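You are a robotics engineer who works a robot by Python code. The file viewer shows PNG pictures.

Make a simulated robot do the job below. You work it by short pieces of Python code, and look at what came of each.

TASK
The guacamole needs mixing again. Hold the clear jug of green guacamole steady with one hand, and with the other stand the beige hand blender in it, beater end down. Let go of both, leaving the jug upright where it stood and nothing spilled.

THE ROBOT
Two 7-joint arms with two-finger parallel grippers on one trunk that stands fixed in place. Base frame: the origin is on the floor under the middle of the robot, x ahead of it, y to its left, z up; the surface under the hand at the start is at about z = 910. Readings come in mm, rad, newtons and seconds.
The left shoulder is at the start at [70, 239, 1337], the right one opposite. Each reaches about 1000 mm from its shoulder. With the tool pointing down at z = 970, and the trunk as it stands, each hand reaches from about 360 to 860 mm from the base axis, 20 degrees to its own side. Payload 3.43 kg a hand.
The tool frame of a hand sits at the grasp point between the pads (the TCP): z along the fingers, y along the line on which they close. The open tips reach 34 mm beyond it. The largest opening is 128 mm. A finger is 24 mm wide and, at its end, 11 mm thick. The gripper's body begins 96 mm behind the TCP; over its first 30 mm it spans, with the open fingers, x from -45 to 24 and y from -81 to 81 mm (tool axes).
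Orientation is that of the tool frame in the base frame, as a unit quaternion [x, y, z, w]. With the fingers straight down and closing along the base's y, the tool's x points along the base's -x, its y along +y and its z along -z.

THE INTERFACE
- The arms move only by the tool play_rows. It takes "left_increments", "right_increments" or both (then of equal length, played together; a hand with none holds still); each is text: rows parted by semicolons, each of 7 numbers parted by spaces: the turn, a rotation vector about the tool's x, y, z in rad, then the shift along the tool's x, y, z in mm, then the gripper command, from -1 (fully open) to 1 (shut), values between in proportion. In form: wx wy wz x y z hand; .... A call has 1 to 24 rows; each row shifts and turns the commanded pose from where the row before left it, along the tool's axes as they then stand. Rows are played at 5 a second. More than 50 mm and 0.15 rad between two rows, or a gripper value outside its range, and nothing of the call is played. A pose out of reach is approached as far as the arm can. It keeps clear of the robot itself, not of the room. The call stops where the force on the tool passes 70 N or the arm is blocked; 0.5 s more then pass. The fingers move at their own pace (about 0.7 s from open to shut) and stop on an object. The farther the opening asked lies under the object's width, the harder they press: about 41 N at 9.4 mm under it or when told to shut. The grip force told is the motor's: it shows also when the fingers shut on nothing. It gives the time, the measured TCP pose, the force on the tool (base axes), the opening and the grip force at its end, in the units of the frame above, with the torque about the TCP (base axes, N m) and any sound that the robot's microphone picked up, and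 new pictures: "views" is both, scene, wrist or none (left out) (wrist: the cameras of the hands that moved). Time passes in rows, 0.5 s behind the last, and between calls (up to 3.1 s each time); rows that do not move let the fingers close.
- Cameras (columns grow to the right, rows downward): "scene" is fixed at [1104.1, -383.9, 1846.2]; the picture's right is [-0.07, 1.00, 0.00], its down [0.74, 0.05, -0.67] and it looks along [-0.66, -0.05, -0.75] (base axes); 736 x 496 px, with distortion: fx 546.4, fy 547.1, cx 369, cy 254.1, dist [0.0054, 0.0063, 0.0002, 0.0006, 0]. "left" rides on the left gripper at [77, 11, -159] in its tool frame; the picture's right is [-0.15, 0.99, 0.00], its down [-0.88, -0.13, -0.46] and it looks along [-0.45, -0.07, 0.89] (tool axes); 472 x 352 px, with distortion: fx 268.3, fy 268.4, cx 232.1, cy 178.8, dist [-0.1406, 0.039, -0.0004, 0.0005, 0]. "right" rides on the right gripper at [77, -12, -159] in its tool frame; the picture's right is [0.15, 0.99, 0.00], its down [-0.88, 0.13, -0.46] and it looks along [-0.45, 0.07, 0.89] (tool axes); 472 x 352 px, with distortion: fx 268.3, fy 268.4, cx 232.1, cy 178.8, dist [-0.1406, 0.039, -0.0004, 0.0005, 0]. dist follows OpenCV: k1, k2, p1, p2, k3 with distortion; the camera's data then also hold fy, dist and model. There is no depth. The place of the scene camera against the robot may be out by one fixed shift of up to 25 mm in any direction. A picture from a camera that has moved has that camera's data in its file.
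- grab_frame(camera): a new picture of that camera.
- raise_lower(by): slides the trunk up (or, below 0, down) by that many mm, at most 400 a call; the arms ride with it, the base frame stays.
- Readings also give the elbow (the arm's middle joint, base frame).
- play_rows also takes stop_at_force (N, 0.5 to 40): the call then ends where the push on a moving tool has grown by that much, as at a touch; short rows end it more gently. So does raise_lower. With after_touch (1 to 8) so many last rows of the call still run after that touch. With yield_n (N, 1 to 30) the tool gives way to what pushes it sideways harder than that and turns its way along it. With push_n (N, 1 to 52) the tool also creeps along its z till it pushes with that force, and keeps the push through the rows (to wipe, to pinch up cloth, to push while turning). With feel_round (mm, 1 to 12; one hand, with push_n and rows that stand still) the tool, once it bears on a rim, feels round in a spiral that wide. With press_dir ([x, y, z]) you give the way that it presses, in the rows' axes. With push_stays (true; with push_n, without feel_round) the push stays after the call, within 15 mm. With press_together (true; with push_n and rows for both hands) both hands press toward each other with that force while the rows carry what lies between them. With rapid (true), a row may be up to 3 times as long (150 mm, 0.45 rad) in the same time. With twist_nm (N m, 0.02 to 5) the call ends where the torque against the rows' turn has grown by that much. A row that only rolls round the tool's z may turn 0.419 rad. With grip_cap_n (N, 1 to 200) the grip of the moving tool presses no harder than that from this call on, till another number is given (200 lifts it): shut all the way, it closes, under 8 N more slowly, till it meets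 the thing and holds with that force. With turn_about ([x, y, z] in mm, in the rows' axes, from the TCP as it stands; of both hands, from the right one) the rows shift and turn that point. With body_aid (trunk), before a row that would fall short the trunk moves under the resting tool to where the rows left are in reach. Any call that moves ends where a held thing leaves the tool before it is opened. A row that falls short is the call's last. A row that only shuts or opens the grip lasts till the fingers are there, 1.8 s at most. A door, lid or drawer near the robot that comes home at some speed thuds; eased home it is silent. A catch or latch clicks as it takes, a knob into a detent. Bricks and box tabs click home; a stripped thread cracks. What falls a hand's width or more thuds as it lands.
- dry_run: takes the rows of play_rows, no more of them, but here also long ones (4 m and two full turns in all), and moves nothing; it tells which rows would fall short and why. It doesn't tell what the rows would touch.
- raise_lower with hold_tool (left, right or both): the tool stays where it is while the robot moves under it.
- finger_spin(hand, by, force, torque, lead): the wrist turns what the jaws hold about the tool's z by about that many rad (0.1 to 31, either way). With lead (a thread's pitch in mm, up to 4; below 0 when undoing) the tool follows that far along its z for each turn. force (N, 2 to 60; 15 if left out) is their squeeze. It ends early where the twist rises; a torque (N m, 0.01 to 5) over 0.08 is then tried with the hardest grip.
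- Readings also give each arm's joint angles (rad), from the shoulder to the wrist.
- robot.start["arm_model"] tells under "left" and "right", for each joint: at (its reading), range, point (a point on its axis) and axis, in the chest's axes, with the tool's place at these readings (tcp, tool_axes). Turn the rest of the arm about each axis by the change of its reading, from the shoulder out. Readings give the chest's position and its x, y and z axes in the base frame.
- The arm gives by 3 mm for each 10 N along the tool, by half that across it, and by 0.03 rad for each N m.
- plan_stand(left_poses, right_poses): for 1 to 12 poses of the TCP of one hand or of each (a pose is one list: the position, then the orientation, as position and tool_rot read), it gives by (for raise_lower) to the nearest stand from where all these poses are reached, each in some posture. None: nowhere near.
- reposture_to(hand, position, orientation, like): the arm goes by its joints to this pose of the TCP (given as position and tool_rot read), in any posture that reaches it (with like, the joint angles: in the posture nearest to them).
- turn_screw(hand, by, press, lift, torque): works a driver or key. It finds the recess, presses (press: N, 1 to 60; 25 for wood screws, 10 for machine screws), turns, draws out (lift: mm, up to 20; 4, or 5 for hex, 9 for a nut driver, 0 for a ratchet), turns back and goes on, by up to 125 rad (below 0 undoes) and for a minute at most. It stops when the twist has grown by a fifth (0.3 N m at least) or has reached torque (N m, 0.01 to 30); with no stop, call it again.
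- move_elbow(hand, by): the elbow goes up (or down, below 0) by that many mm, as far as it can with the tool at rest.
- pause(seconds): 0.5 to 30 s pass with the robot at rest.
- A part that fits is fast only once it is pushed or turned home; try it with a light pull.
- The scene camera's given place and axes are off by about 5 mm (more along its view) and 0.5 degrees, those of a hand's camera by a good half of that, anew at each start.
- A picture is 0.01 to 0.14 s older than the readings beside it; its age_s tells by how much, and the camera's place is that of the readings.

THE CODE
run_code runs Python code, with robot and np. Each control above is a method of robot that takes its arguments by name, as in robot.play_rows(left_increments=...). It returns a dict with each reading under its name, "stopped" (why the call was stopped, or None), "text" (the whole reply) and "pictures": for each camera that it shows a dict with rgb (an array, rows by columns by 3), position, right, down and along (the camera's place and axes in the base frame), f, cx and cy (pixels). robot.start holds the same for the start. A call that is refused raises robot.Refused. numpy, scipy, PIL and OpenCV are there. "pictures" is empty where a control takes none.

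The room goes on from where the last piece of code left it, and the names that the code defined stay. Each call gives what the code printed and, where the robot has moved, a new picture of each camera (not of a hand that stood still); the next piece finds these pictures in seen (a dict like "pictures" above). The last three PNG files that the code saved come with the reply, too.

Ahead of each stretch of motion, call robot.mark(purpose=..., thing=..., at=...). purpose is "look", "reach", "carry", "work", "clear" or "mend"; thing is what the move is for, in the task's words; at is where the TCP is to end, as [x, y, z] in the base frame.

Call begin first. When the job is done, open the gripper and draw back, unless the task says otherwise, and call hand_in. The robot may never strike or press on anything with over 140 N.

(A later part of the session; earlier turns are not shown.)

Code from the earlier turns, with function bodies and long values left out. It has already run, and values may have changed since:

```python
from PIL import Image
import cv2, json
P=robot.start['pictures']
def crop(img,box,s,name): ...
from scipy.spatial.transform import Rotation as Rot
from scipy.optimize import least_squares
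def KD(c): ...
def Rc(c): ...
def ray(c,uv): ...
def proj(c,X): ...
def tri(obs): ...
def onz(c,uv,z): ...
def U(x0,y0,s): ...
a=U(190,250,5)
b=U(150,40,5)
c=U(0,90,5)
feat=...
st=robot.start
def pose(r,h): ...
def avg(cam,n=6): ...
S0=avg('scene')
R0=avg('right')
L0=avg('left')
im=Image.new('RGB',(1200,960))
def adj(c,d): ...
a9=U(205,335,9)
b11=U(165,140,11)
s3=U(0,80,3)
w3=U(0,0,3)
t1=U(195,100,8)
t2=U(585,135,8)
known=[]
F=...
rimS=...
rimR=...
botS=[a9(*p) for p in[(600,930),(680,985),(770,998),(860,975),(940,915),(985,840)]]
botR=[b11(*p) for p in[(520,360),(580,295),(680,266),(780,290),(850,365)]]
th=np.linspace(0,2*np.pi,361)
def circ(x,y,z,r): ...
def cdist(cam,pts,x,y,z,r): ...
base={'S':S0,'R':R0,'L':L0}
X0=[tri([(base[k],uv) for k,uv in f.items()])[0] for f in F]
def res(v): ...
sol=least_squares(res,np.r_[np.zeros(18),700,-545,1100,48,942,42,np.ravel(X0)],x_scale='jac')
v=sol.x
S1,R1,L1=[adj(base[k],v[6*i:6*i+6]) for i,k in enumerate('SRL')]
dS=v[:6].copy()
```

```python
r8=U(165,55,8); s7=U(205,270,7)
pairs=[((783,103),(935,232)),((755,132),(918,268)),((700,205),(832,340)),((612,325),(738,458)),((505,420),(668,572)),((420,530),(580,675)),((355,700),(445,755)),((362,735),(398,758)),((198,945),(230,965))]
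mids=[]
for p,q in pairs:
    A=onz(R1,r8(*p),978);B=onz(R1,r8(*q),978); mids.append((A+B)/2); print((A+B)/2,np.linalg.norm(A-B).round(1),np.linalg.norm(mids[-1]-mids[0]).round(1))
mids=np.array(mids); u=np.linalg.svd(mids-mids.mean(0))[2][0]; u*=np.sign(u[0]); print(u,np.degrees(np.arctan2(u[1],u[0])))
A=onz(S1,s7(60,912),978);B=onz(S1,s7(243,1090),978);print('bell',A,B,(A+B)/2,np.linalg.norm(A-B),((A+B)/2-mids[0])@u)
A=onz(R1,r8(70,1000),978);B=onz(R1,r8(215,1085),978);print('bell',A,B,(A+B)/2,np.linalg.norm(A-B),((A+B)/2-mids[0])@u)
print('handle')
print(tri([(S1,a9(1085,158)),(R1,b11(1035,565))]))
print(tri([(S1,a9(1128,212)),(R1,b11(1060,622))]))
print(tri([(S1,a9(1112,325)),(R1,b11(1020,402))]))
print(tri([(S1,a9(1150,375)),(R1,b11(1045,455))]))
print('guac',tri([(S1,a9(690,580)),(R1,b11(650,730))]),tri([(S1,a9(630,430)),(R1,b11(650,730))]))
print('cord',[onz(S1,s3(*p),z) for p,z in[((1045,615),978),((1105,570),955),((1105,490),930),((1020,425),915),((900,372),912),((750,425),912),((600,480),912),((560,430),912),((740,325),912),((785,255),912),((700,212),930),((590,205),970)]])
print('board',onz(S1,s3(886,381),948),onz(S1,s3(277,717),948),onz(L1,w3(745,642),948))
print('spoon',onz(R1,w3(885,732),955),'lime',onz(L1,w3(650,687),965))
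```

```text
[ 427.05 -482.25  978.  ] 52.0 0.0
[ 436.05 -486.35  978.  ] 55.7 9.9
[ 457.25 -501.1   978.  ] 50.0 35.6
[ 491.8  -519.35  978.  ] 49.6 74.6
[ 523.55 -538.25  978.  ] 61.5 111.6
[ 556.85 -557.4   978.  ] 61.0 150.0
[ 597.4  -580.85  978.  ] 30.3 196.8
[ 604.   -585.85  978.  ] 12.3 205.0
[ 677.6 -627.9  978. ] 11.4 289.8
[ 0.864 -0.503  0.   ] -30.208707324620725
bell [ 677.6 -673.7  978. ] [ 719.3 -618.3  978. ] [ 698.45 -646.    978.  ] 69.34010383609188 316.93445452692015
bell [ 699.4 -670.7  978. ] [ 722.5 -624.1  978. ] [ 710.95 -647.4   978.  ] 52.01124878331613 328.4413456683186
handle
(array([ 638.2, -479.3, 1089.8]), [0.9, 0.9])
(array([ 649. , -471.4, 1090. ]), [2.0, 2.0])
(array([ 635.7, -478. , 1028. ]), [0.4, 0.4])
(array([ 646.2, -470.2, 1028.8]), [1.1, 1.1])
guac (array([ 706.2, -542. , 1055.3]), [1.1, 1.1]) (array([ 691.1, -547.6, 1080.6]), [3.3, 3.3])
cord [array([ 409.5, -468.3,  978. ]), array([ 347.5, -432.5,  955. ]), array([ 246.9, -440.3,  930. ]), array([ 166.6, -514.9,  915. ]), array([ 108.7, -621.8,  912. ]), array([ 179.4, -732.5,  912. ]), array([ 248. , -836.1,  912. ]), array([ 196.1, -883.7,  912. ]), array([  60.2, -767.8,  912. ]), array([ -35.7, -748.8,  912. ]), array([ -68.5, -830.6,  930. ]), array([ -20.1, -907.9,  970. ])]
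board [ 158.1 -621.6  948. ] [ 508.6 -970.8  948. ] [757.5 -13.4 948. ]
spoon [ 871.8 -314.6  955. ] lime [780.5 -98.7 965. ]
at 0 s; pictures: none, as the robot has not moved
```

```python
AM=st['arm_model']; CH=np.array(st['chest position']); CA=np.array(st['chest axes']).T
def fk(h,q,dz=0,pts=False):
    m=AM[h]; R=np.eye(3); t=np.zeros(3); out=[]
    for i in range(7):
        p=np.array(m['point'][i]); ax=np.array(m['axis'][i]); ax=ax/np.linalg.norm(ax)
        out.append(R@p+t)
        Ri=Rot.from_rotvec(ax*(q[i]-m['at'][i])).as_matrix()
        t=t+R@(p-Ri@p); R=R@Ri
    p=CA@(R@np.array(m['tcp'])+t)+CH+[0,0,dz]; Rt=CA@R@np.array(m['tool_axes']).T
    if pts: return np.array(out)@CA.T+CH+[0,0,dz]
    return p,Rot.from_matrix(Rt)
def ik(h,p,R,q0,dz=0,w=.3,mg=.02):
    rg=np.array(AM[h]['range']); q0=np.clip(q0,rg[:,0]+mg+1e-3,rg[:,1]-mg-1e-3)
    def f(q):
        pp,RR=fk(h,q,dz); return np.r_[pp-p,300*(RR*R.inv()).as_rotvec(),w*(q-q0)]
    s=least_squares(f,q0,bounds=(rg[:,0]+mg,rg[:,1]-mg),max_nfev=80)
    return s.x,np.linalg.norm(s.fun[:6])
def ori(az,pitch,camup=True):
    az,pitch=np.radians([az,pitch]); z=np.array([np.cos(az)*np.cos(pitch),np.sin(az)*np.cos(pitch),-np.sin(pitch)])
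    y=np.array([-np.sin(az),np.cos(az),0]); 
    if camup: y=-y
    return Rot.from_matrix(np.c_[np.cross(y,z),y,z])
qL=np.array(st['left_joint angles']);qR=np.array(st['right_joint angles'])
print(fk('left',qL)[0],fk('right',qR)[0], ori(0,0).apply([1,0,0]))
J=np.array([693.4,-539.4,0]); hd=np.array([-0.615,0.788,0])
for r in (82,98):
  for az in(-52,-62,-75):
    for pit in(0,15,30):
        p=J+hd*r+[0,0,1055]; R=ori(az,pit)
        q,e=ik('left',p,R,np.array([1.,-.3,-1.3,.8,0,0,0]))
        try: ps=robot.plan_stand(left_poses=[list(p)+list(R.as_quat())]); ps=ps.get('by',ps['text'])
        except robot.Refused as ex: ps=str(ex)
        print(r,az,pit,q.round(2),round(e,1),ps)
```

```text
[ 437.445   -5.647 1358.458] [ 451.991 -559.765 1404.333] [0. 0. 1.]
82 -52 0 [ 0.99 -0.38 -1.57  0.92 -0.85 -0.44 -1.25] 22.0 -200.0
82 -52 15 [ 1.1  -0.38 -1.57  0.99 -0.08 -0.49 -1.87] 19.8 -200.0
82 -52 30 [ 1.21 -0.38 -1.57  1.02  0.46 -0.63 -2.24] 33.3 None
82 -62 0 [ 1.03 -0.38 -1.57  0.83 -1.3  -0.25 -0.77] 13.7 -200.0
82 -62 15 [ 1.13 -0.38 -1.57  0.9   0.15 -0.26 -2.1 ] 9.9 -200.0
82 -62 30 [ 1.23 -0.38 -1.57  0.95  0.76 -0.48 -2.58] 24.3 None
82 -75 0 [ 1.07 -0.38 -1.57  0.71  0.47  0.27 -2.51] 17.8 -200.0
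82 -75 15 [ 1.16 -0.38 -1.57  0.77 -1.09  0.15 -0.89] 11.8 -200.0
82 -75 30 [ 1.26 -0.38 -1.57  0.83 -1.72  0.4  -0.18] 24.3 None
98 -52 0 [ 0.98 -0.38 -1.57  0.94 -0.85 -0.46 -1.26] 8.0 -200.0
98 -52 15 [ 1.09 -0.38 -1.57  1.02 -0.09 -0.53 -1.87] 5.9 -200.0
98 -52 30 [ 1.21 -0.38 -1.57  1.05  0.45 -0.66 -2.22] 19.9 None
98 -62 0 [ 1.08 -0.38 -1.7   0.84 -1.22 -0.33 -0.71] 0.0 -200.0
98 -62 15 [ 1.26 -0.38 -1.82  0.95 -0.16 -0.3  -1.49] 0.0 -200.0
98 -62 30 [ 1.23 -0.38 -1.57  0.96  0.74 -0.51 -2.56] 10.1 -100.0
98 -75 0 [ 1.06 -0.38 -1.57  0.7   0.46  0.29 -2.51] 3.1 -200.0
98 -75 15 [ 1.2  -0.37 -1.66  0.8  -0.86  0.11 -1.02] 0.0 -200.0
98 -75 30 [ 1.26 -0.38 -1.57  0.84 -1.73  0.41 -0.17] 9.6 -100.0
at 0 s; pictures: scene
```

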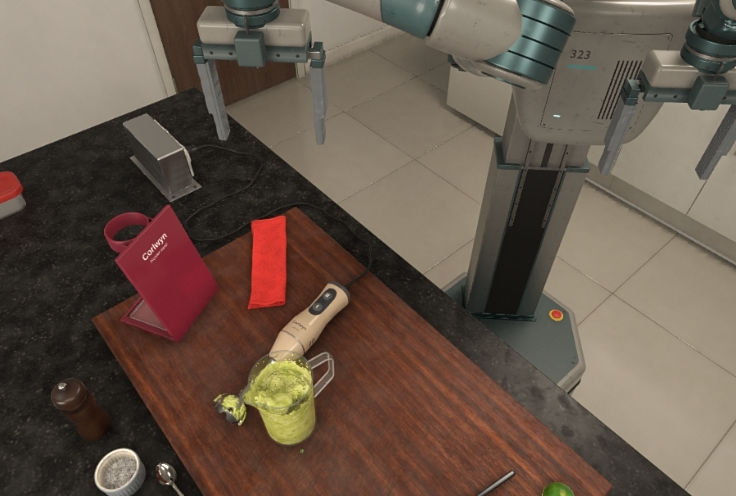

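```python
for dz in(-80,-120,-160,-200,-240):
  for r in (82,92):
    for pit in(5,15):
        p=J+hd*r+[0,0,1058]; R=ori(-52,pit)
        q,e=ik('left',p,R,np.array([1.6,-.2,-1.3,.8,0,0,-1.4]),dz)
        print(dz,r,pit,q.round(2),round(e,1),fk('left',q,dz,True)[3].round())
T0=np.array([427.05,-482.25,978]); u=np.array([0.864,-0.503,0]); u/=np.linalg.norm(u)
G=T0+u*128
rng=np.random.default_rng(0)
for dz in(-120,-200):
  for pit in(90,70,60,45):
    q,e=ik('right',G,ori(-30.2,pit,False),qR,dz); print('grasp',dz,pit,q.round(2),round(e,1),fk('right',q,dz,True)[3].round())
    for az in(-30,0,30):
      for z in(1325,1150):
        q0=q.copy(); q0[6]-=2.8
        q2,e=ik('right',J+[0,0,z],ori(az,90-pit),q0,dz); print('    ',az,z,q2.round(2),round(e,1),fk('right',q2,dz,True)[3].round())
```

```text
-80 82 5 [ 1.18 -0.38 -1.57  1.05 -0.31 -0.53 -1.62] 9.3 [ 427.   50. 1109.]
-80 82 15 [ 1.26 -0.38 -1.57  1.08  0.11 -0.59 -1.91] 12.4 [ 438.   50. 1139.]
-80 92 5 [ 1.17 -0.38 -1.57  1.07 -0.31 -0.55 -1.62] 0.8 [ 426.   50. 1107.]
-80 92 15 [ 1.26 -0.38 -1.57  1.1   0.11 -0.61 -1.91] 4.1 [ 437.   50. 1138.]
-120 82 5 [ 1.26 -0.38 -1.57  1.1  -0.19 -0.57 -1.65] 6.5 [ 437.   50. 1098.]
-120 82 15 [ 1.35 -0.38 -1.57  1.11  0.2  -0.62 -1.91] 10.5 [ 446.   50. 1131.]
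-120 92 5 [ 1.3  -0.38 -1.64  1.12 -0.2  -0.61 -1.56] 0.0 [ 442.   51. 1112.]
-120 92 15 [ 1.34 -0.38 -1.57  1.13  0.2  -0.65 -1.91] 2.4 [ 446.   50. 1130.]
-160 82 5 [ 1.34 -0.38 -1.57  1.13 -0.09 -0.6  -1.67] 4.8 [ 446.   50. 1091.]
-160 82 15 [ 1.44 -0.38 -1.57  1.13  0.29 -0.64 -1.91] 9.5 [ 453.   50. 1125.]
-160 92 5 [ 1.39 -0.37 -1.64  1.16 -0.1  -0.64 -1.57] 0.0 [ 451.   53. 1107.]
-160 92 15 [ 1.44 -0.38 -1.57  1.15  0.29 -0.67 -1.91] 1.5 [ 453.   50. 1125.]
-200 82 5 [ 1.43 -0.38 -1.57  1.15  0.01 -0.62 -1.68] 3.8 [ 453.   50. 1085.]
-200 82 15 [ 1.53 -0.38 -1.57  1.15  0.39 -0.65 -1.92] 9.0 [ 456.   50. 1120.]
-200 92 5 [ 1.49 -0.37 -1.64  1.19  0.   -0.65 -1.57] 0.0 [ 457.   54. 1103.]
-200 92 15 [ 1.53 -0.38 -1.57  1.17  0.38 -0.68 -1.9 ] 1.1 [ 456.   50. 1121.]
-240 82 5 [ 1.53 -0.38 -1.57  1.16  0.1  -0.63 -1.69] 3.3 [ 456.   50. 1080.]
-240 82 15 [ 1.62 -0.38 -1.57  1.14  0.48 -0.65 -1.92] 9.0 [ 456.   50. 1116.]
-240 92 5 [ 1.58 -0.37 -1.64  1.2   0.1  -0.66 -1.58] 0.0 [ 458.   54. 1099.]
-240 92 15 [ 1.62 -0.38 -1.57  1.16  0.48 -0.68 -1.91] 1.1 [ 456.   50. 1117.]
grasp -120 90 [ 1.59 -0.14  1.6   1.7   1.56  1.54  2.11] 0.0 [ 499. -211. 1223.]
     -30 1325 [ 1.48 -0.38  1.13  2.02  2.84  1.16 -1.12] 3.2 [ 480. -110. 1193.]
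     -30 1150 [ 0.46  0.78 -0.18  2.03  2.84  1.17  0.91] 16.9 [ 237. -536.  954.]
     0 1325 [ 1.93 -0.16  1.66  1.91  2.8   1.71 -1.72] 0.0 [ 473. -204. 1363.]
     0 1150 [ 1.93  0.    2.15  1.93  2.84  1.73 -2.23] 0.0 [ 479. -267. 1350.]
     30 1325 [ 2.11  0.16  1.9   1.53  2.4   1.99 -1.95] 0.0 [ 436. -337. 1421.]
     30 1150 [ 1.92  0.26  2.16  1.55  2.38  1.99 -2.27] 0.0 [ 459. -377. 1337.]
grasp -120 70 [ 1.6  -0.24  1.65  1.99  1.91  1.38  1.88] 0.0 [ 495. -170. 1225.]
     -30 1325 [ 1.75 -0.38  1.26  1.89  2.34  1.22 -1.09] 0.0 [ 472. -109. 1299.]
     -30 1150 [ 1.89 -0.38  1.92  2.01  2.76  0.96 -1.74] 0.0 [ 463. -109. 1334.]
     0 1325 [ 1.93 -0.16  1.47  1.79  2.42  1.68 -1.53] 0.0 [ 471. -203. 1369.]
     0 1150 [ 1.67 -0.16  1.64  1.91  2.7   1.7  -1.71] 0.0 [ 497. -203. 1257.]
     30 1325 [ 2.03  0.1   1.63  1.43  2.27  1.99 -1.77] 0.0 [ 451. -316. 1403.]
     30 1150 [ 1.8   0.12  1.8   1.55  2.38  1.99 -2.03] 0.0 [ 483. -321. 1306.]
grasp -120 60 [ 1.57 -0.27  1.68  2.11  2.14  1.36  1.75] 0.0 [ 492. -155. 1214.]
     -30 1325 [ 1.86 -0.36  1.32  1.78  2.09  1.23 -1.01] 0.0 [ 464. -119. 1342.]
     -30 1150 [ 1.49 -0.38  1.33  1.95  2.46  1.24 -1.09] 0.0 [ 479. -110. 1193.]
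     0 1325 [ 1.96 -0.15  1.43  1.69  2.22  1.66 -1.46] 0.0 [ 466. -207. 1383.]
     0 1150 [ 1.67 -0.17  1.55  1.85  2.51  1.68 -1.62] 0.0 [ 496. -201. 1261.]
     30 1325 [ 2.01  0.09  1.52  1.35  2.19  1.99 -1.7 ] 0.0 [ 454. -312. 1397.]
     30 1150 [ 1.74  0.08  1.64  1.52  2.34  1.99 -1.93] 0.0 [ 489. -305. 1288.]
grasp -120 45 [ 1.51 -0.31  1.74  2.25  2.52  1.39  1.59] 0.0 [ 488. -141. 1188.]
     -30 1325 [ 1.87 -0.26  1.23  1.56  1.85  1.44 -0.81] 0.0 [ 471. -159. 1350.]
     -30 1150 [ 1.67 -0.34  1.44  1.79  2.08  1.26 -1.  ] 0.0 [ 483. -128. 1264.]
     0 1325 [ 1.93 -0.1   1.31  1.49  2.01  1.73 -1.29] 0.0 [ 469. -226. 1378.]
     0 1150 [ 1.69 -0.15  1.45  1.71  2.22  1.66 -1.49] 0.0 [ 496. -206. 1272.]
     30 1325 [ 1.99  0.1   1.39  1.19  2.05  1.99 -1.61] 0.0 [ 456. -313. 1393.]
     30 1150 [ 1.68  0.05  1.44  1.44  2.24  1.99 -1.81] 0.0 [ 494. -293. 1268.]
grasp -200 90 [ 1.68 -0.14  1.5   1.68  1.46  1.65  2.12] 0.0 [ 497. -212. 1184.]
     -30 1325 [ 1.6  -0.34  1.06  1.94  2.7   1.19 -1.06] 0.0 [ 484. -124. 1165.]
     -30 1150 [ 0.83 -0.02  0.48  2.04  2.84  1.18 -0.25] 29.3 [ 407. -248.  869.]
     0 1325 [ 1.96 -0.16  1.5   1.83  2.74  1.68 -1.54] 0.0 [ 465. -202. 1303.]
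     0 1150 [ 1.92 -0.1   1.92  1.95  2.84  1.72 -1.98] 0.0 [ 477. -226. 1275.]
     30 1325 [ 2.14  0.13  1.76  1.44  2.47  1.99 -1.74] 0.0 [ 428. -326. 1359.]
     30 1150 [ 2.02  0.21  2.05  1.57  2.37  1.99 -2.14] 0.0 [ 449. -358. 1303.]
grasp -200 70 [ 1.69 -0.24  1.53  1.97  1.76  1.46  1.92] 0.0 [ 491. -169. 1190.]
     -30 1325 [ 1.9  -0.36  1.25  1.76  2.18  1.2  -1.01] 0.0 [ 458. -118. 1279.]
     -30 1150 [ 1.51 -0.38  1.23  1.98  2.55  1.25 -1.08] 0.0 [ 480. -109. 1123.]
     0 1325 [ 2.05 -0.15  1.43  1.66  2.3   1.64 -1.43] 0.0 [ 448. -208. 1339.]
     0 1150 [ 1.78 -0.16  1.54  1.88  2.58  1.71 -1.63] 0.0 [ 490. -202. 1225.]
     30 1325 [ 2.16  0.12  1.61  1.29  2.2   1.93 -1.65] 0.0 [ 422. -323. 1369.]
     30 1150 [ 1.92  0.1   1.73  1.52  2.31  1.99 -1.93] 0.0 [ 470. -316. 1276.]
grasp -200 60 [ 1.68 -0.28  1.56  2.1   1.97  1.42  1.8 ] 0.0 [ 489. -153. 1183.]
     -30 1325 [ 1.97 -0.32  1.27  1.63  1.95  1.27 -0.9 ] 0.0 [ 452. -135. 1306.]
     -30 1150 [ 1.69 -0.38  1.36  1.9   2.28  1.22 -1.09] 0.0 [ 476. -110. 1193.]
     0 1325 [ 2.08 -0.13  1.4   1.54  2.11  1.64 -1.35] 0.0 [ 442. -217. 1352.]
     0 1150 [ 1.81 -0.16  1.49  1.8   2.37  1.67 -1.56] 0.0 [ 486. -202. 1240.]
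     30 1325 [ 2.15  0.12  1.53  1.18  2.1   1.94 -1.58] 0.0 [ 423. -325. 1367.]
     30 1150 [ 1.92  0.08  1.65  1.47  2.19  1.95 -1.88] 0.0 [ 471. -307. 1278.]
grasp -200 45 [ 1.63 -0.31  1.61  2.27  2.32  1.43  1.64] 0.0 [ 488. -138. 1161.]
     -30 1325 [ 1.97 -0.2   1.16  1.38  1.78  1.51 -0.7 ] 0.0 [ 458. -183. 1314.]
     -30 1150 [ 1.76 -0.31  1.34  1.71  1.96  1.34 -0.92] 0.0 [ 479. -138. 1224.]
     0 1325 [ 2.06 -0.06  1.28  1.3   1.94  1.74 -1.16] 0.0 [ 446. -245. 1346.]
     0 1150 [ 1.82 -0.14  1.4   1.64  2.1   1.68 -1.42] 0.0 [ 485. -211. 1247.]
     30 1325 [ 2.1   0.16  1.35  0.97  2.03  1.99 -1.44] 0.0 [ 427. -338. 1355.]
     30 1150 [ 1.84  0.06  1.44  1.36  2.12  1.98 -1.75] 0.0 [ 480. -298. 1253.]
at 0 s; pictures: none, as the robot has not moved
```

```python
def rows_from(p0,R0_,poses,grips):
    out=[];p,R=np.array(p0,float),R0_
    if np.isscalar(grips): grips=[grips]*len(poses)
    for (pn,Rn),g in zip(poses,grips):
        w=(R.inv()*Rn).as_rotvec(); d=R.inv().apply(np.array(pn)-p)
        out.append(' '.join(f'{x:.5f}' for x in w)+' '+' '.join(f'{x:.3f}' for x in d)+f' {g:.3f}')
        p,R=np.array(pn,float),Rn
    return '; '.join(out)
def ease(t): return t*t*(3-2*t)
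def seg(p0,Ra,p1,Rb,n,e=ease):
    w=(Ra.inv()*Rb).as_rotvec()
    return [(p0+(p1-p0)*e(t),Ra*Rot.from_rotvec(w*e(t))) for t in np.arange(1,n+1)/n]
Z=np.array([0,0,1.]); off=Z*180
pR,RR=pose(st,'right'); pL,RL=pose(st,'left')
Rg=ori(-30.2,50,False); zg=Rg.apply(Z); Pg=G-zg*13
lin=lambda t:t
path=seg(pR,RR,Pg-zg*100+off,Rg,4,lin)+[(Pg+off,Rg)]
r=robot.dry_run(right_increments=rows_from(pR,RR,path,-1)); print(r)
Rl=ori(-52,5); Ph=J+hd*98+Z*1058
path=seg(pL,RL,Ph+hd*70+off,Rl,10,lin)+[(Ph+off,Rl)]
r=robot.dry_run(left_increments=rows_from(pL,RL,path,-1)); print(r['text'])
```

```text
{'stopped': None, 'text': 'every row is in reach', 'every row is in reach': '', 'pictures': {}}
every row is in reach
at 0 s; pictures: scene
```

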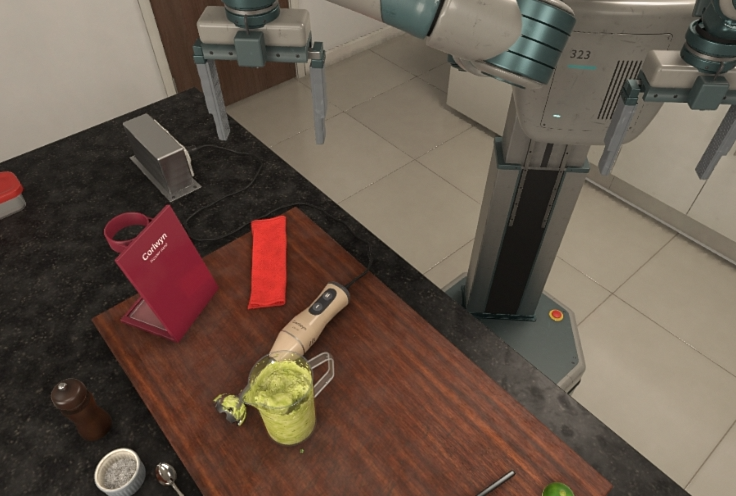

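```python
Pw=np.array([690,-40,1110.]); Rw=ori(-40,10)
Ppre=Pg-zg*100
def carry_R(t,azf=-8):
    # roll by -180 about tool z, plus a small yaw
    return Rot.from_rotvec(Z*np.radians(azf+30.2)*t)*ori(-30.2,50-10*t,False)*Rot.from_rotvec([0,0,SG*np.pi*t])
ut=Rg.inv().apply(u)
for SG in(1,-1): print(SG,[carry_R(t).apply(ut).round(2) for t in(0,.5,1)])
SG=-1
Rp=seg(pR-off,RR,Ppre,Rg,5,lin)+[(Pg,Rg),(Pg+Z*170,Rg)]
Lp=seg(pL-off,RL,Pw,Rw,5,lin)+[(Pw,Rw)]*2
Phov=J+Z*1345
for t in np.arange(1,9)/8:
    Rp.append(((Pg+Z*170)*(1-t)+Phov*t,carry_R(t))); Lp.append((Pw,Rw))
Rp+=[Rp[-1]]*5; Lp+=seg(Pw,Rw,Ph+hd*60,Rl,4,lin)+[(Ph,Rl)]
Rf=carry_R(1)
Rp+=[(J+Z*1250,Rf),(J+Z*1155,Rf),(J+Z*1155-Rf.apply(Z)*140,Rf)]; Lp+=[(Ph,Rl)]*3
o=lambda P_:[(p+off,R) for p,R in P_]
print(robot.dry_run(right_increments=rows_from(pR,RR,o(Rp),-1),left_increments=rows_from(pL,RL,o(Lp),-1))['text'])
def skel(h,q,dz):
    p=fk(h,q,dz,True); t,R=fk(h,q,dz); pts=[p[1],p[2],p[3],p[4],p[5],t]
    S=[pts[i]+(pts[i+1]-pts[i])*s for i in range(5) for s in np.linspace(0,1,10)]
    return np.array(S+[t+R.apply([0,s*50,-120]) for s in(-1,1)])
q1,q2=qR.copy(),qL.copy()
for (a1,b1),(a2,b2) in zip(Rp,Lp):
    q1,e1=ik('right',a1,b1,q1,-180);q2,e2=ik('left',a2,b2,q2,-180)
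    d=np.linalg.norm(skel('right',q1,-180)[:,None]-skel('left',q2,-180)[None],axis=2).min()
    print(q1.round(2),round(e1),fk('right',q1,-180,True)[3].round(),q2.round(2),round(e2),fk('left',q2,-180,True)[3].round(),round(d))
```

```text
1 [array([ 0.86, -0.5 ,  0.  ]), array([ 0.18, -0.87, -0.45]), array([ 0.,  0., -1.])]
-1 [array([ 0.86, -0.5 ,  0.  ]), array([ 0.68,  0.58, -0.45]), array([ 0.,  0., -1.])]
every row is in reach
[ 1.97 -0.13  1.28  1.77  1.25  1.78  1.51] 0 [ 462. -216. 1333.] [ 1.85  0.41 -1.3   1.84 -1.13  1.52 -1.22] 0 [ 457.  382. 1279.] 211
[ 1.93 -0.18  1.3   1.95  1.4   1.71  1.53] 0 [ 467. -192. 1315.] [ 1.72  0.55 -1.27  1.88 -1.24  1.21 -0.94] 0 [ 447.  435. 1223.] 249
[ 1.88 -0.24  1.33  2.12  1.57  1.64  1.55] 0 [ 472. -169. 1294.] [ 1.57  0.63 -1.25  1.97 -1.52  0.89 -0.49] 0 [ 435.  467. 1166.] 244
[ 1.82 -0.29  1.37  2.27  1.77  1.59  1.56] 0 [ 475. -147. 1268.] [ 1.28  0.58 -1.05  2.04 -2.11  0.85  0.14] 0 [ 433.  451. 1066.] 231
[ 1.75 -0.35  1.44  2.41  2.01  1.55  1.6 ] 0 [ 477. -123. 1236.] [ 1.    0.37 -0.84  2.05 -2.68  1.03  0.61] 0 [426. 372. 956.] 184
[ 1.61 -0.31  1.58  2.24  2.23  1.45  1.68] 0 [ 488. -140. 1175.] [ 1.    0.37 -0.84  2.05 -2.68  1.03  0.61] 0 [426. 372. 956.] 165
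[ 1.86 -0.31  1.33  2.12  1.84  1.52  1.82] 0 [ 469. -140. 1285.] [ 1.    0.37 -0.84  2.05 -2.68  1.03  0.61] 0 [426. 372. 956.] 229
[ 1.86 -0.29  1.29  2.05  1.85  1.57  1.46] 0 [ 470. -145. 1285.] [ 1.    0.37 -0.84  2.05 -2.68  1.03  0.61] 0 [426. 372. 956.] 232
[ 1.85 -0.27  1.25  1.98  1.87  1.62  1.09] 0 [ 472. -154. 1285.] [ 1.    0.37 -0.84  2.05 -2.68  1.03  0.61] 0 [426. 372. 956.] 236
[ 1.85 -0.25  1.2   1.9   1.91  1.67  0.73] 0 [ 474. -164. 1285.] [ 1.    0.37 -0.84  2.05 -2.68  1.03  0.61] 0 [426. 372. 956.] 242
[ 1.84 -0.22  1.16  1.82  1.95  1.72  0.38] 0 [ 476. -177. 1284.] [ 1.    0.37 -0.84  2.05 -2.68  1.03  0.61] 0 [426. 372. 956.] 250
[ 1.84 -0.18  1.11  1.74  2.01  1.77  0.03] 0 [ 478. -192. 1284.] [ 1.    0.37 -0.84  2.05 -2.68  1.03  0.61] 0 [426. 372. 956.] 259
[ 1.83 -0.14  1.06  1.64  2.08  1.81 -0.31] 0 [ 480. -209. 1284.] [ 1.    0.37 -0.84  2.05 -2.68  1.03  0.61] 0 [426. 372. 956.] 272
[ 1.83 -0.09  1.    1.54  2.16  1.85 -0.65] 0 [ 481. -229. 1285.] [ 1.    0.37 -0.84  2.05 -2.68  1.03  0.61] 0 [426. 372. 956.] 287
[ 1.84 -0.04  0.95  1.43  2.26  1.87 -0.97] 0 [ 480. -250. 1288.] [ 1.    0.37 -0.84  2.05 -2.68  1.03  0.61] 0 [426. 372. 956.] 306
[ 1.84 -0.04  0.95  1.43  2.26  1.87 -0.97] 0 [ 480. -250. 1288.] [ 0.98  0.19 -0.91  1.99 -2.83  1.05  0.64] 0 [436. 295. 937.] 245
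[ 1.84 -0.04  0.95  1.43  2.26  1.87 -0.97] 0 [ 480. -250. 1288.] [ 0.79 -0.13 -0.73  1.87 -2.84  1.06  0.26] 16 [388. 164. 877.] 209
[ 1.84 -0.04  0.95  1.43  2.26  1.87 -0.97] 0 [ 480. -250. 1288.] [ 0.68 -0.35 -0.67  1.69 -2.84  0.95 -0.  ] 32 [339.  71. 866.] 205
[ 1.84 -0.04  0.95  1.43  2.26  1.87 -0.97] 0 [ 480. -250. 1288.] [ 0.82 -0.38 -0.88  1.47 -2.84  0.76  0.19] 43 [369.  57. 908.] 201
[ 1.84 -0.04  0.95  1.43  2.26  1.87 -0.97] 0 [ 480. -250. 1288.] [ 1.13 -0.38 -1.14  1.18 -2.84  0.6   0.61] 40 [ 426.   52. 1005.] 192
[ 1.68 -0.09  1.01  1.63  2.33  1.85 -1.08] 0 [ 496. -230. 1219.] [ 1.13 -0.38 -1.14  1.18 -2.84  0.6   0.61] 40 [ 426.   52. 1005.] 126
[ 1.53 -0.13  1.1   1.76  2.43  1.81 -1.16] 0 [ 500. -213. 1153.] [ 1.13 -0.38 -1.14  1.18 -2.84  0.6   0.61] 40 [ 426.   52. 1005.] 68
[ 1.76 -0.15  1.07  1.95  2.13  1.99 -1.39] 0 [ 488. -203. 1254.] [ 1.13 -0.38 -1.14  1.18 -2.84  0.6   0.61] 40 [ 426.   52. 1005.] 167
at 0 s; pictures: scene
```

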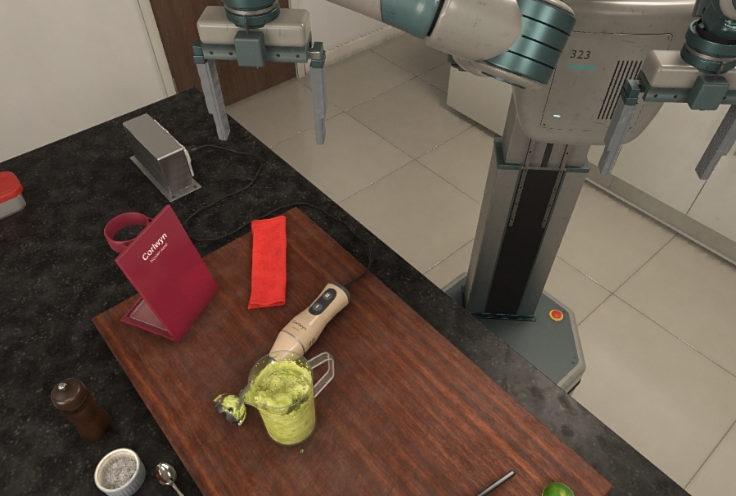

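```python
Rw=ori(-45,8); Pw=np.array([675,-55,1110.])
qw,e=ik('left',Pw,Rw,np.array([1.55,.6,-1.45,2.05,0,-.7,-1.5]),-180)
print(qw,e,fk('left',qw,-180,True)[3])
for t in np.linspace(0,1,6): print(fk('left',qL*(1-t)+qw*t,-180)[0].round(),end=' ')
assert e<1
robot.mark(purpose='reach',thing='beige hand blender',at=[float(x) for x in pR-off])
r=robot.raise_lower(by=-180); print(r['text'])
robot.mark(purpose='reach',thing='clear jug of green guacamole',at=[float(x) for x in Pw])
r=robot.reposture_to(hand='left',position=[float(x) for x in Pw],orientation=[float(x) for x in Rw.as_quat()],like=[float(x) for x in qw]); print(r['text'])
```

```text
[ 1.602  0.567 -1.652  2.056  0.128 -0.701 -1.629] 0.00015157371203652404 [ 449.206  442.105 1166.317]
[ 437.   -6. 1178.] [ 385.  -80. 1164.] [ 382. -141. 1200.] [ 453. -169. 1232.] [ 572. -143. 1208.] [ 675.  -55. 1110.] time_s: 2.9
left_position: [443.2, -6.5, 1177.1]
left_tool_rot: [0.001, 1.0, 0.001, -0.001]
left_wrist_force: [0.5, 0.9, -0.3]
left_moment: [0.0, -0.03, 0.03]
left_grip_width: 128.3
left_grasp_force: 0.0
left_joint angles: [1.981, 0.265, -1.323, 1.874, -1.079, 1.772, -1.433]
left_elbow: [451.7, 321.5, 1335.3]
right_position: [457.5, -560.8, 1223.2]
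right_tool_rot: [-0.002, 1.0, 0.0, 0.0]
right_wrist_force: [-0.7, 0.2, 0.4]
right_moment: [-0.02, 0.03, -0.02]
right_grip_width: 128.1
right_grasp_force: 0.0
right_joint angles: [2.012, -0.073, 1.267, 1.604, 1.101, 1.861, 1.471]
right_elbow: [454.5, -238.2, 1351.9]
trunk travel left (down, up): [-637.0, 303.0]
chest position: [5.2, 0.0, 1156.7]
chest axes: [[1.0, 0.0, -0.004], [0.0, 1.0, 0.0008], [0.004, -0.0008, 1.0]]
time_s: 8.1
left_position: [675.1, -55.6, 1110.0]
left_tool_rot: [0.698, -0.289, 0.605, 0.252]
left_wrist_force: [0.1, 0.0, 0.4]
left_moment: [0.03, 0.0, 0.0]
left_grip_width: 128.3
left_grasp_force: 0.0
left_joint angles: [1.614, 0.569, -1.66, 2.068, 0.126, -0.707, -1.618]
left_elbow: [448.4, 443.2, 1173.5]
right_position: [458.2, -559.7, 1222.6]
right_tool_rot: [-0.002, 1.0, -0.001, 0.0]
right_wrist_force: [0.0, 0.1, 0.2]
right_moment: [0.02, 0.03, -0.03]
right_grip_width: 128.1
right_grasp_force: 0.0
right_joint angles: [2.012, -0.073, 1.267, 1.604, 1.101, 1.859, 1.47]
right_elbow: [452.2, -238.4, 1348.1]
trunk travel left (down, up): [-637.0, 303.0]
chest position: [5.6, 0.5, 1156.5]
chest axes: [[1.0, 0.0, -0.0043], [0.0, 1.0, 0.0003], [0.0043, -0.0003, 1.0]]
at 8 s; pictures: scene, right, left
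```

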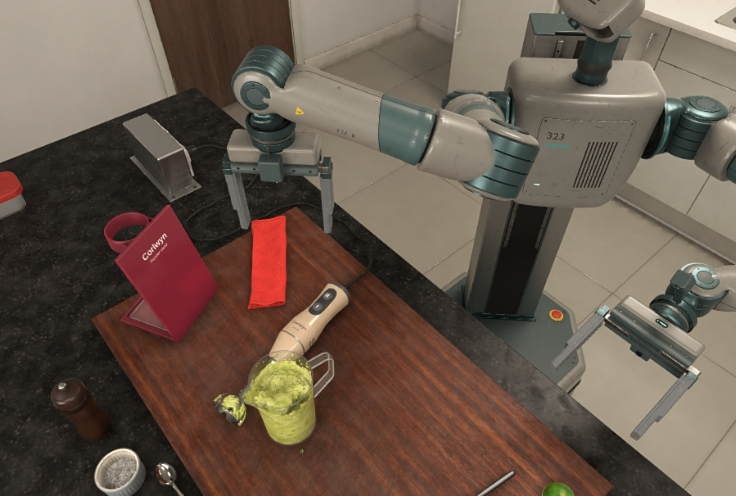

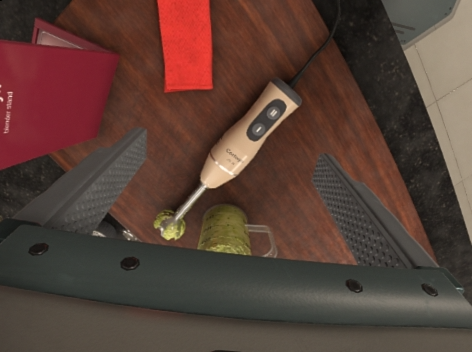

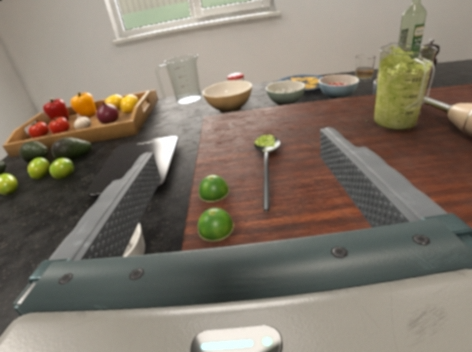

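```python
last=r
S2=adj(avg('scene',3),dS);R2=avg('right',4);L2=avg('left',4)
nv=np.cross(Z,u)
prof=[(0,26),(10,27.8),(36,25),(75,24.8),(112,30.7),(150,30.5),(197,15),(290,6),(324,30)]
def blend_curves(T,ax):
    e1=np.cross(ax,[0.3,.5,.8]);e1/=np.linalg.norm(e1);e2=np.cross(ax,e1)
    return [T+ax*s+rr*(np.outer(np.cos(th),e1)+np.outer(np.sin(th),e2)) for s,rr in prof]+[np.array([T,T+ax*324])]
def jug_curves(): return [circ(J[0],J[1],1098.7,49),circ(J[0],J[1],948,42),np.array([J+hd*rr+Z*z for rr,z in[(49,1090),(84,1090),(84,1028),(44,1000)]])]
def overlay(cam,curves,box,s,name):
    im=np.array(Image.fromarray(cam['rgb']).crop(box).resize(((box[2]-box[0])*s,(box[3]-box[1])*s),Image.BICUBIC))
    for cv in curves:
        uv=(proj(cam,cv)-box[:2]+.5)*s-.5
        cv2.polylines(im,[np.clip(uv,-5000,5000).round().astype(np.int32)],False,(0,255,255),1,cv2.LINE_AA)
    Image.fromarray(im).save(name)
cv=blend_curves(T0,u)+jug_curves()
overlay(R2,cv,(140,60,320,270),6,'a.png'); overlay(L2,cv,(352,25,472,145),9,'b.png')
print(proj(R2,v[24:].reshape(-1,3)[:4]))
crop(S2['rgb'],(540,250,736,450),5,'c.png')
```

```text
[[272.224 112.394]
 [257.904 129.397]
 [165.328  92.69 ]
 [212.486  89.214]]
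at 8 s; pictures: a.png, b.png, c.png
```

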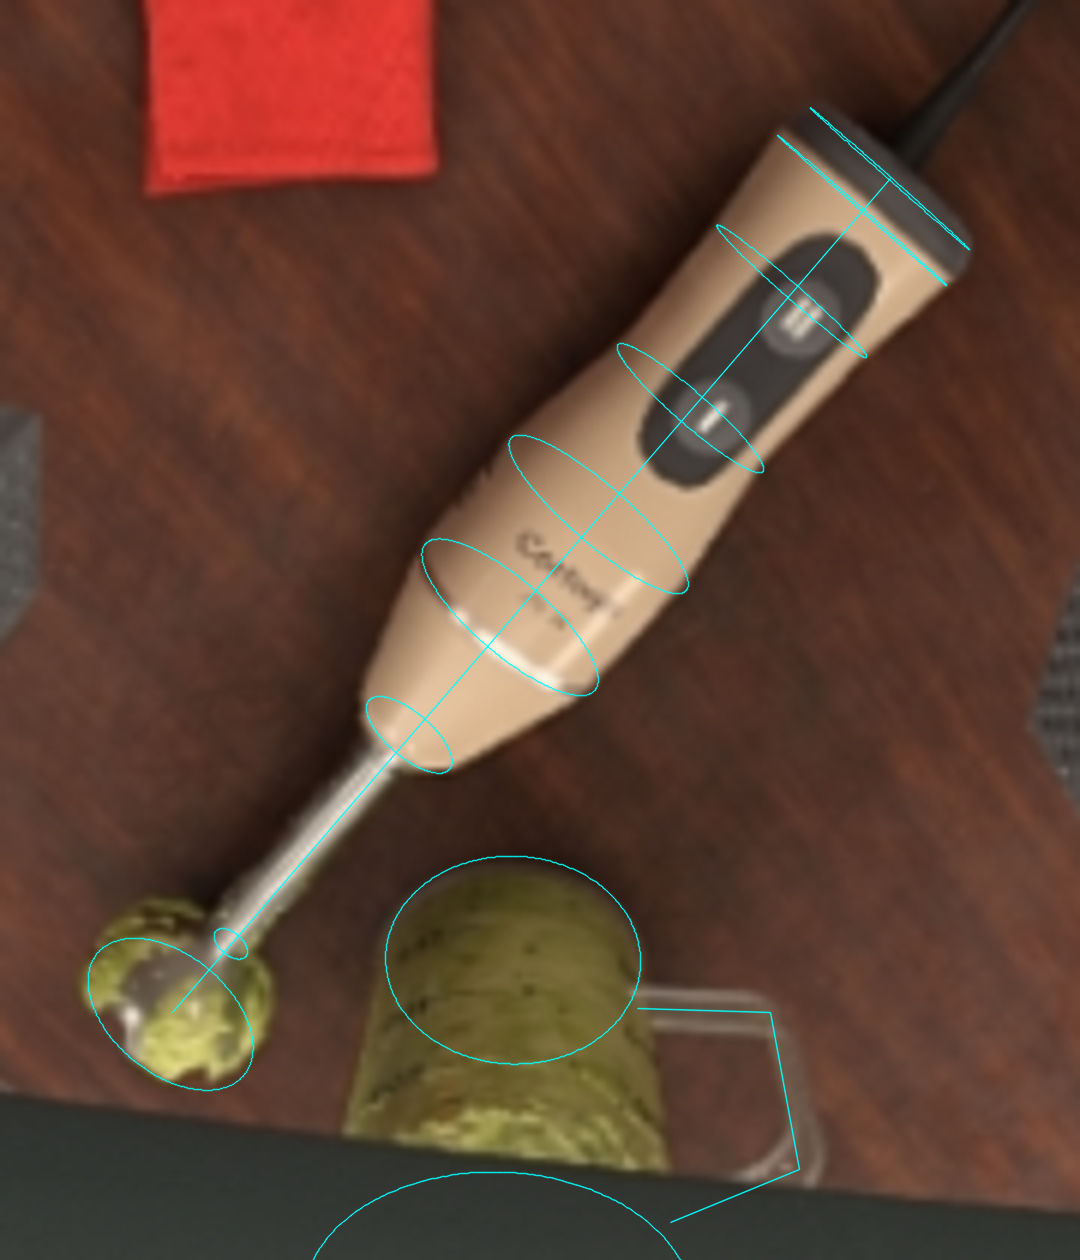

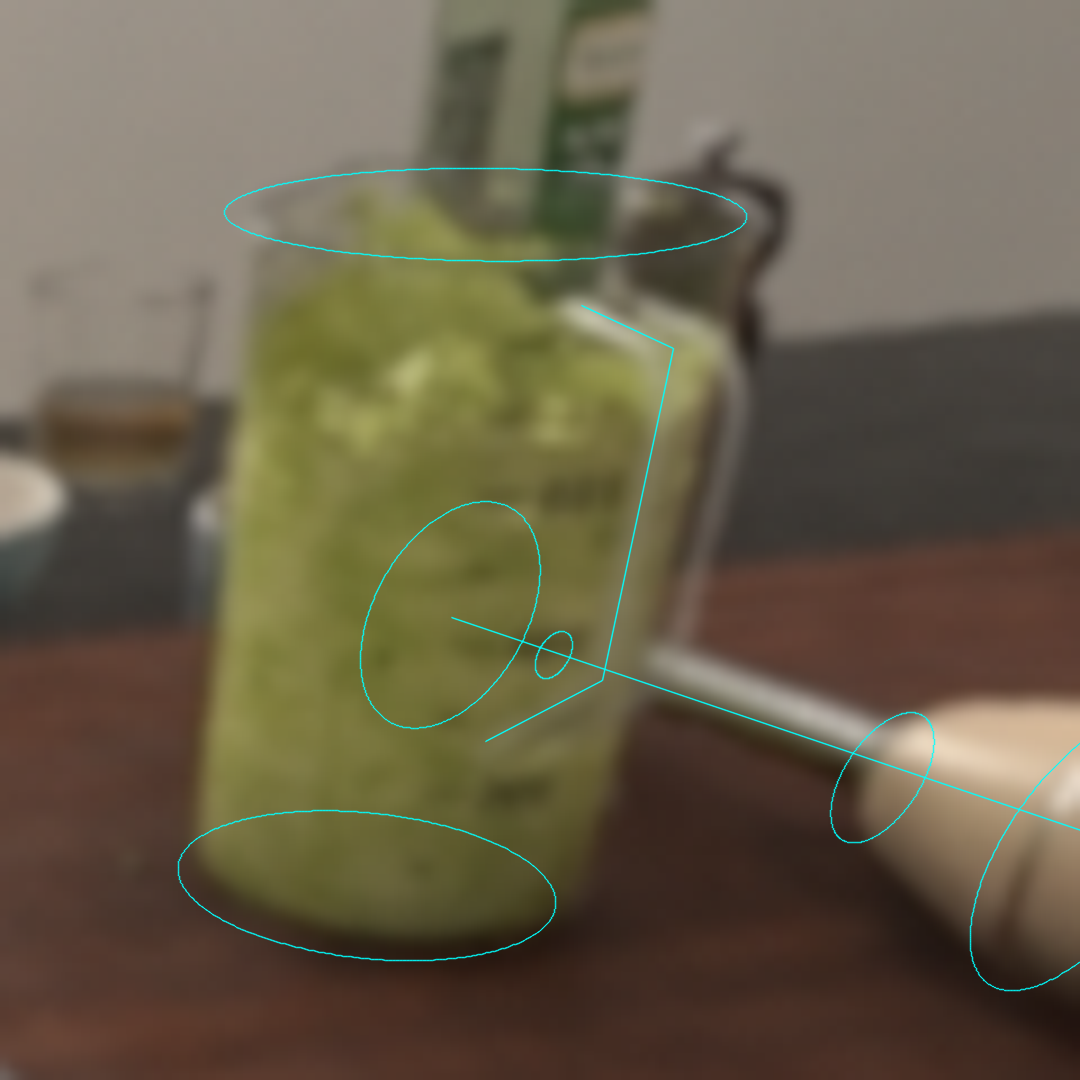

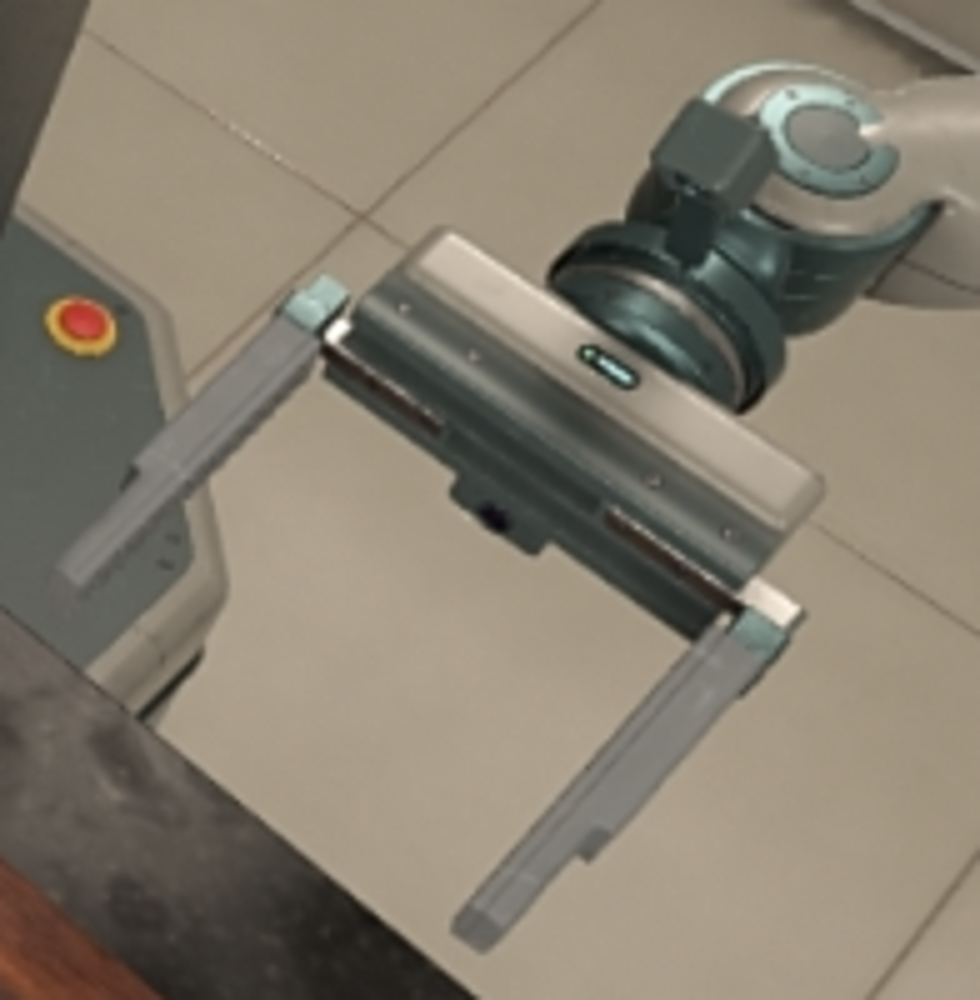

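```python
def gcmd(w): return float(np.clip(1-w/64.,-1,1))
def bez(Ps,t):
    Ps=[np.array(p,float) for p in Ps]
    while len(Ps)>1: Ps=[p*(1-t)+q*t for p,q in zip(Ps,Ps[1:])]
    return Ps[0]
def slerp(Ra,Rb,t): return Ra*Rot.from_rotvec((Ra.inv()*Rb).as_rotvec()*t)
cmd={h:pose(last,h) for h in('left','right')}
def show(r):
    print('stopped',r['stopped'])
    print('\n'.join(l for l in r['text'].split('\n') if not l.startswith(('chest axes','trunk travel'))))
def play(left=None,right=None,dry=False,**kw):
    global last
    args={}
    for h,x in(('left',left),('right',right)):
        if x: args[h+'_increments']=rows_from(*cmd[h],*x)
    if dry: return robot.dry_run(**args)['text']
    r=robot.play_rows(**args,**kw); last=r
    for h,x in(('left',left),('right',right)):
        if x: cmd[h]=(np.array(x[0][-1][0],float),x[0][-1][1]) if not r['stopped'] else pose(r,h)
    return r
T0=np.array([427.05,-482.25,981]); G=T0+u*129; Pg=G-zg*13
p0,Ra=cmd['right']; n=15
ts=np.arange(1,n+1)/n
path=[(bez([p0,Pg-zg*110,Pg],ease(t)),slerp(Ra,Rg,ease(min(1,t/0.75)))) for t in ts]
gr=[gcmd(128-26*min(1,t/.3)) for t in ts]
d=play(right=(path,gr),dry=True);print(d)
assert 'every row' in d
robot.mark(purpose='reach',thing='beige hand blender',at=Pg.tolist())
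r=play(right=(path,gr)); show(r); print(Pg,Rg.as_quat())
```

```text
every row is in reach
stopped None
time_s: 11.9
left_position: [675.2, -54.3, 1109.6]
left_tool_rot: [0.698, -0.289, 0.605, 0.252]
left_wrist_force: [-0.3, -0.1, 0.1]
left_moment: [-0.02, -0.03, -0.04]
left_grip_width: 128.3
left_grasp_force: 0.1
left_joint angles: [1.616, 0.571, -1.66, 2.068, 0.126, -0.705, -1.618]
left_elbow: [448.4, 443.2, 1173.5]
right_position: [529.7, -543.5, 991.4]
right_tool_rot: [0.244, 0.907, -0.089, 0.331]
right_wrist_force: [-0.1, 0.5, -0.2]
right_moment: [-0.02, -0.04, 0.0]
right_grip_width: 102.1
right_grasp_force: 0.0
right_joint angles: [1.686, -0.302, 1.639, 2.257, 2.211, 1.403, 1.625]
right_elbow: [485.0, -143.4, 1202.6]
right joints allow a turn about the tool's z of: [2.618, -5.236]
chest position: [5.1, 0.4, 1156.5]
[ 531.312 -542.95   990.959] [ 0.245  0.907 -0.089  0.33 ]
at 12 s; pictures: scene, right
```

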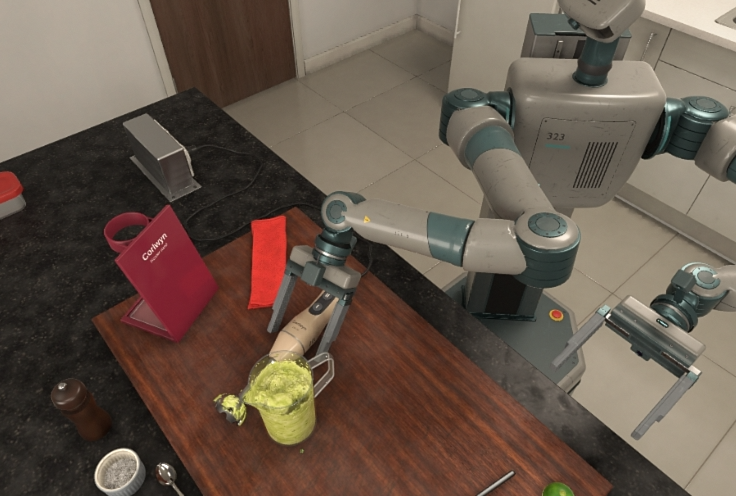

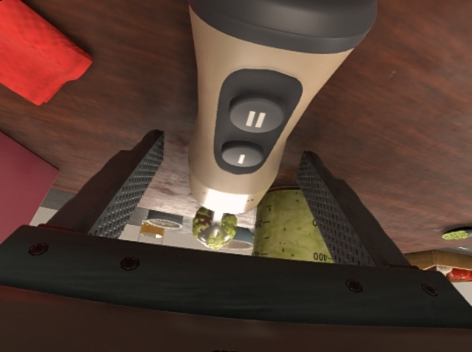

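```python
R3=avg('right',3); L3=avg('left',3)
overlay(R3,blend_curves(T0,u)[2:]+jug_curves()[:1],(130,40,350,270),5,'a.png')
print(tri([(R3,(255.5,119)),(S1,a(686,226)),(L1,c(52,248))]),tri([(R3,(240.5,158.5)),(S1,a(638,283)),(L1,c(52,312))]))
r=play(right=([cmd['right']]*2,1.0)); show(r)
R4=avg('right',3)
overlay(R4,blend_curves(T0,u)[2:],(130,40,350,270),5,'b.png')
```

```text
(array([ 459.1, -502.7, 1004.9]), [0.6, 0.9, 0.5]) (array([ 486.9, -518.7, 1004.7]), [0.7, 0.3, 0.4])
stopped None
time_s: 12.9
left_position: [675.1, -54.4, 1109.6]
left_tool_rot: [0.698, -0.289, 0.605, 0.252]
left_wrist_force: [0.2, -0.6, -0.4]
left_mean force: [-0.14, -0.03, -0.05]
left_moment: [-0.01, 0.01, -0.01]
left_grip_width: 128.3
left_grasp_force: 0.1
left_joint angles: [1.616, 0.571, -1.66, 2.068, 0.126, -0.705, -1.618]
left_elbow: [448.4, 443.2, 1173.5]
right_position: [528.1, -543.0, 991.6]
right_tool_rot: [0.244, 0.908, -0.089, 0.329]
right_wrist_force: [0.3, -0.8, -0.3]
right_mean force: [-0.24, -0.08, -0.09]
right_moment: [0.0, -0.01, 0.02]
right_grip_width: 56.5
right_grasp_force: 41.0
right_joint angles: [1.688, -0.3, 1.635, 2.255, 2.204, 1.405, 1.625]
right_elbow: [487.7, -142.5, 1203.2]
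right joints allow a turn about the tool's z of: [2.618, -5.236]
chest position: [5.1, 0.3, 1156.5]
at 13 s; pictures: scene, right, a.png, b.png
```

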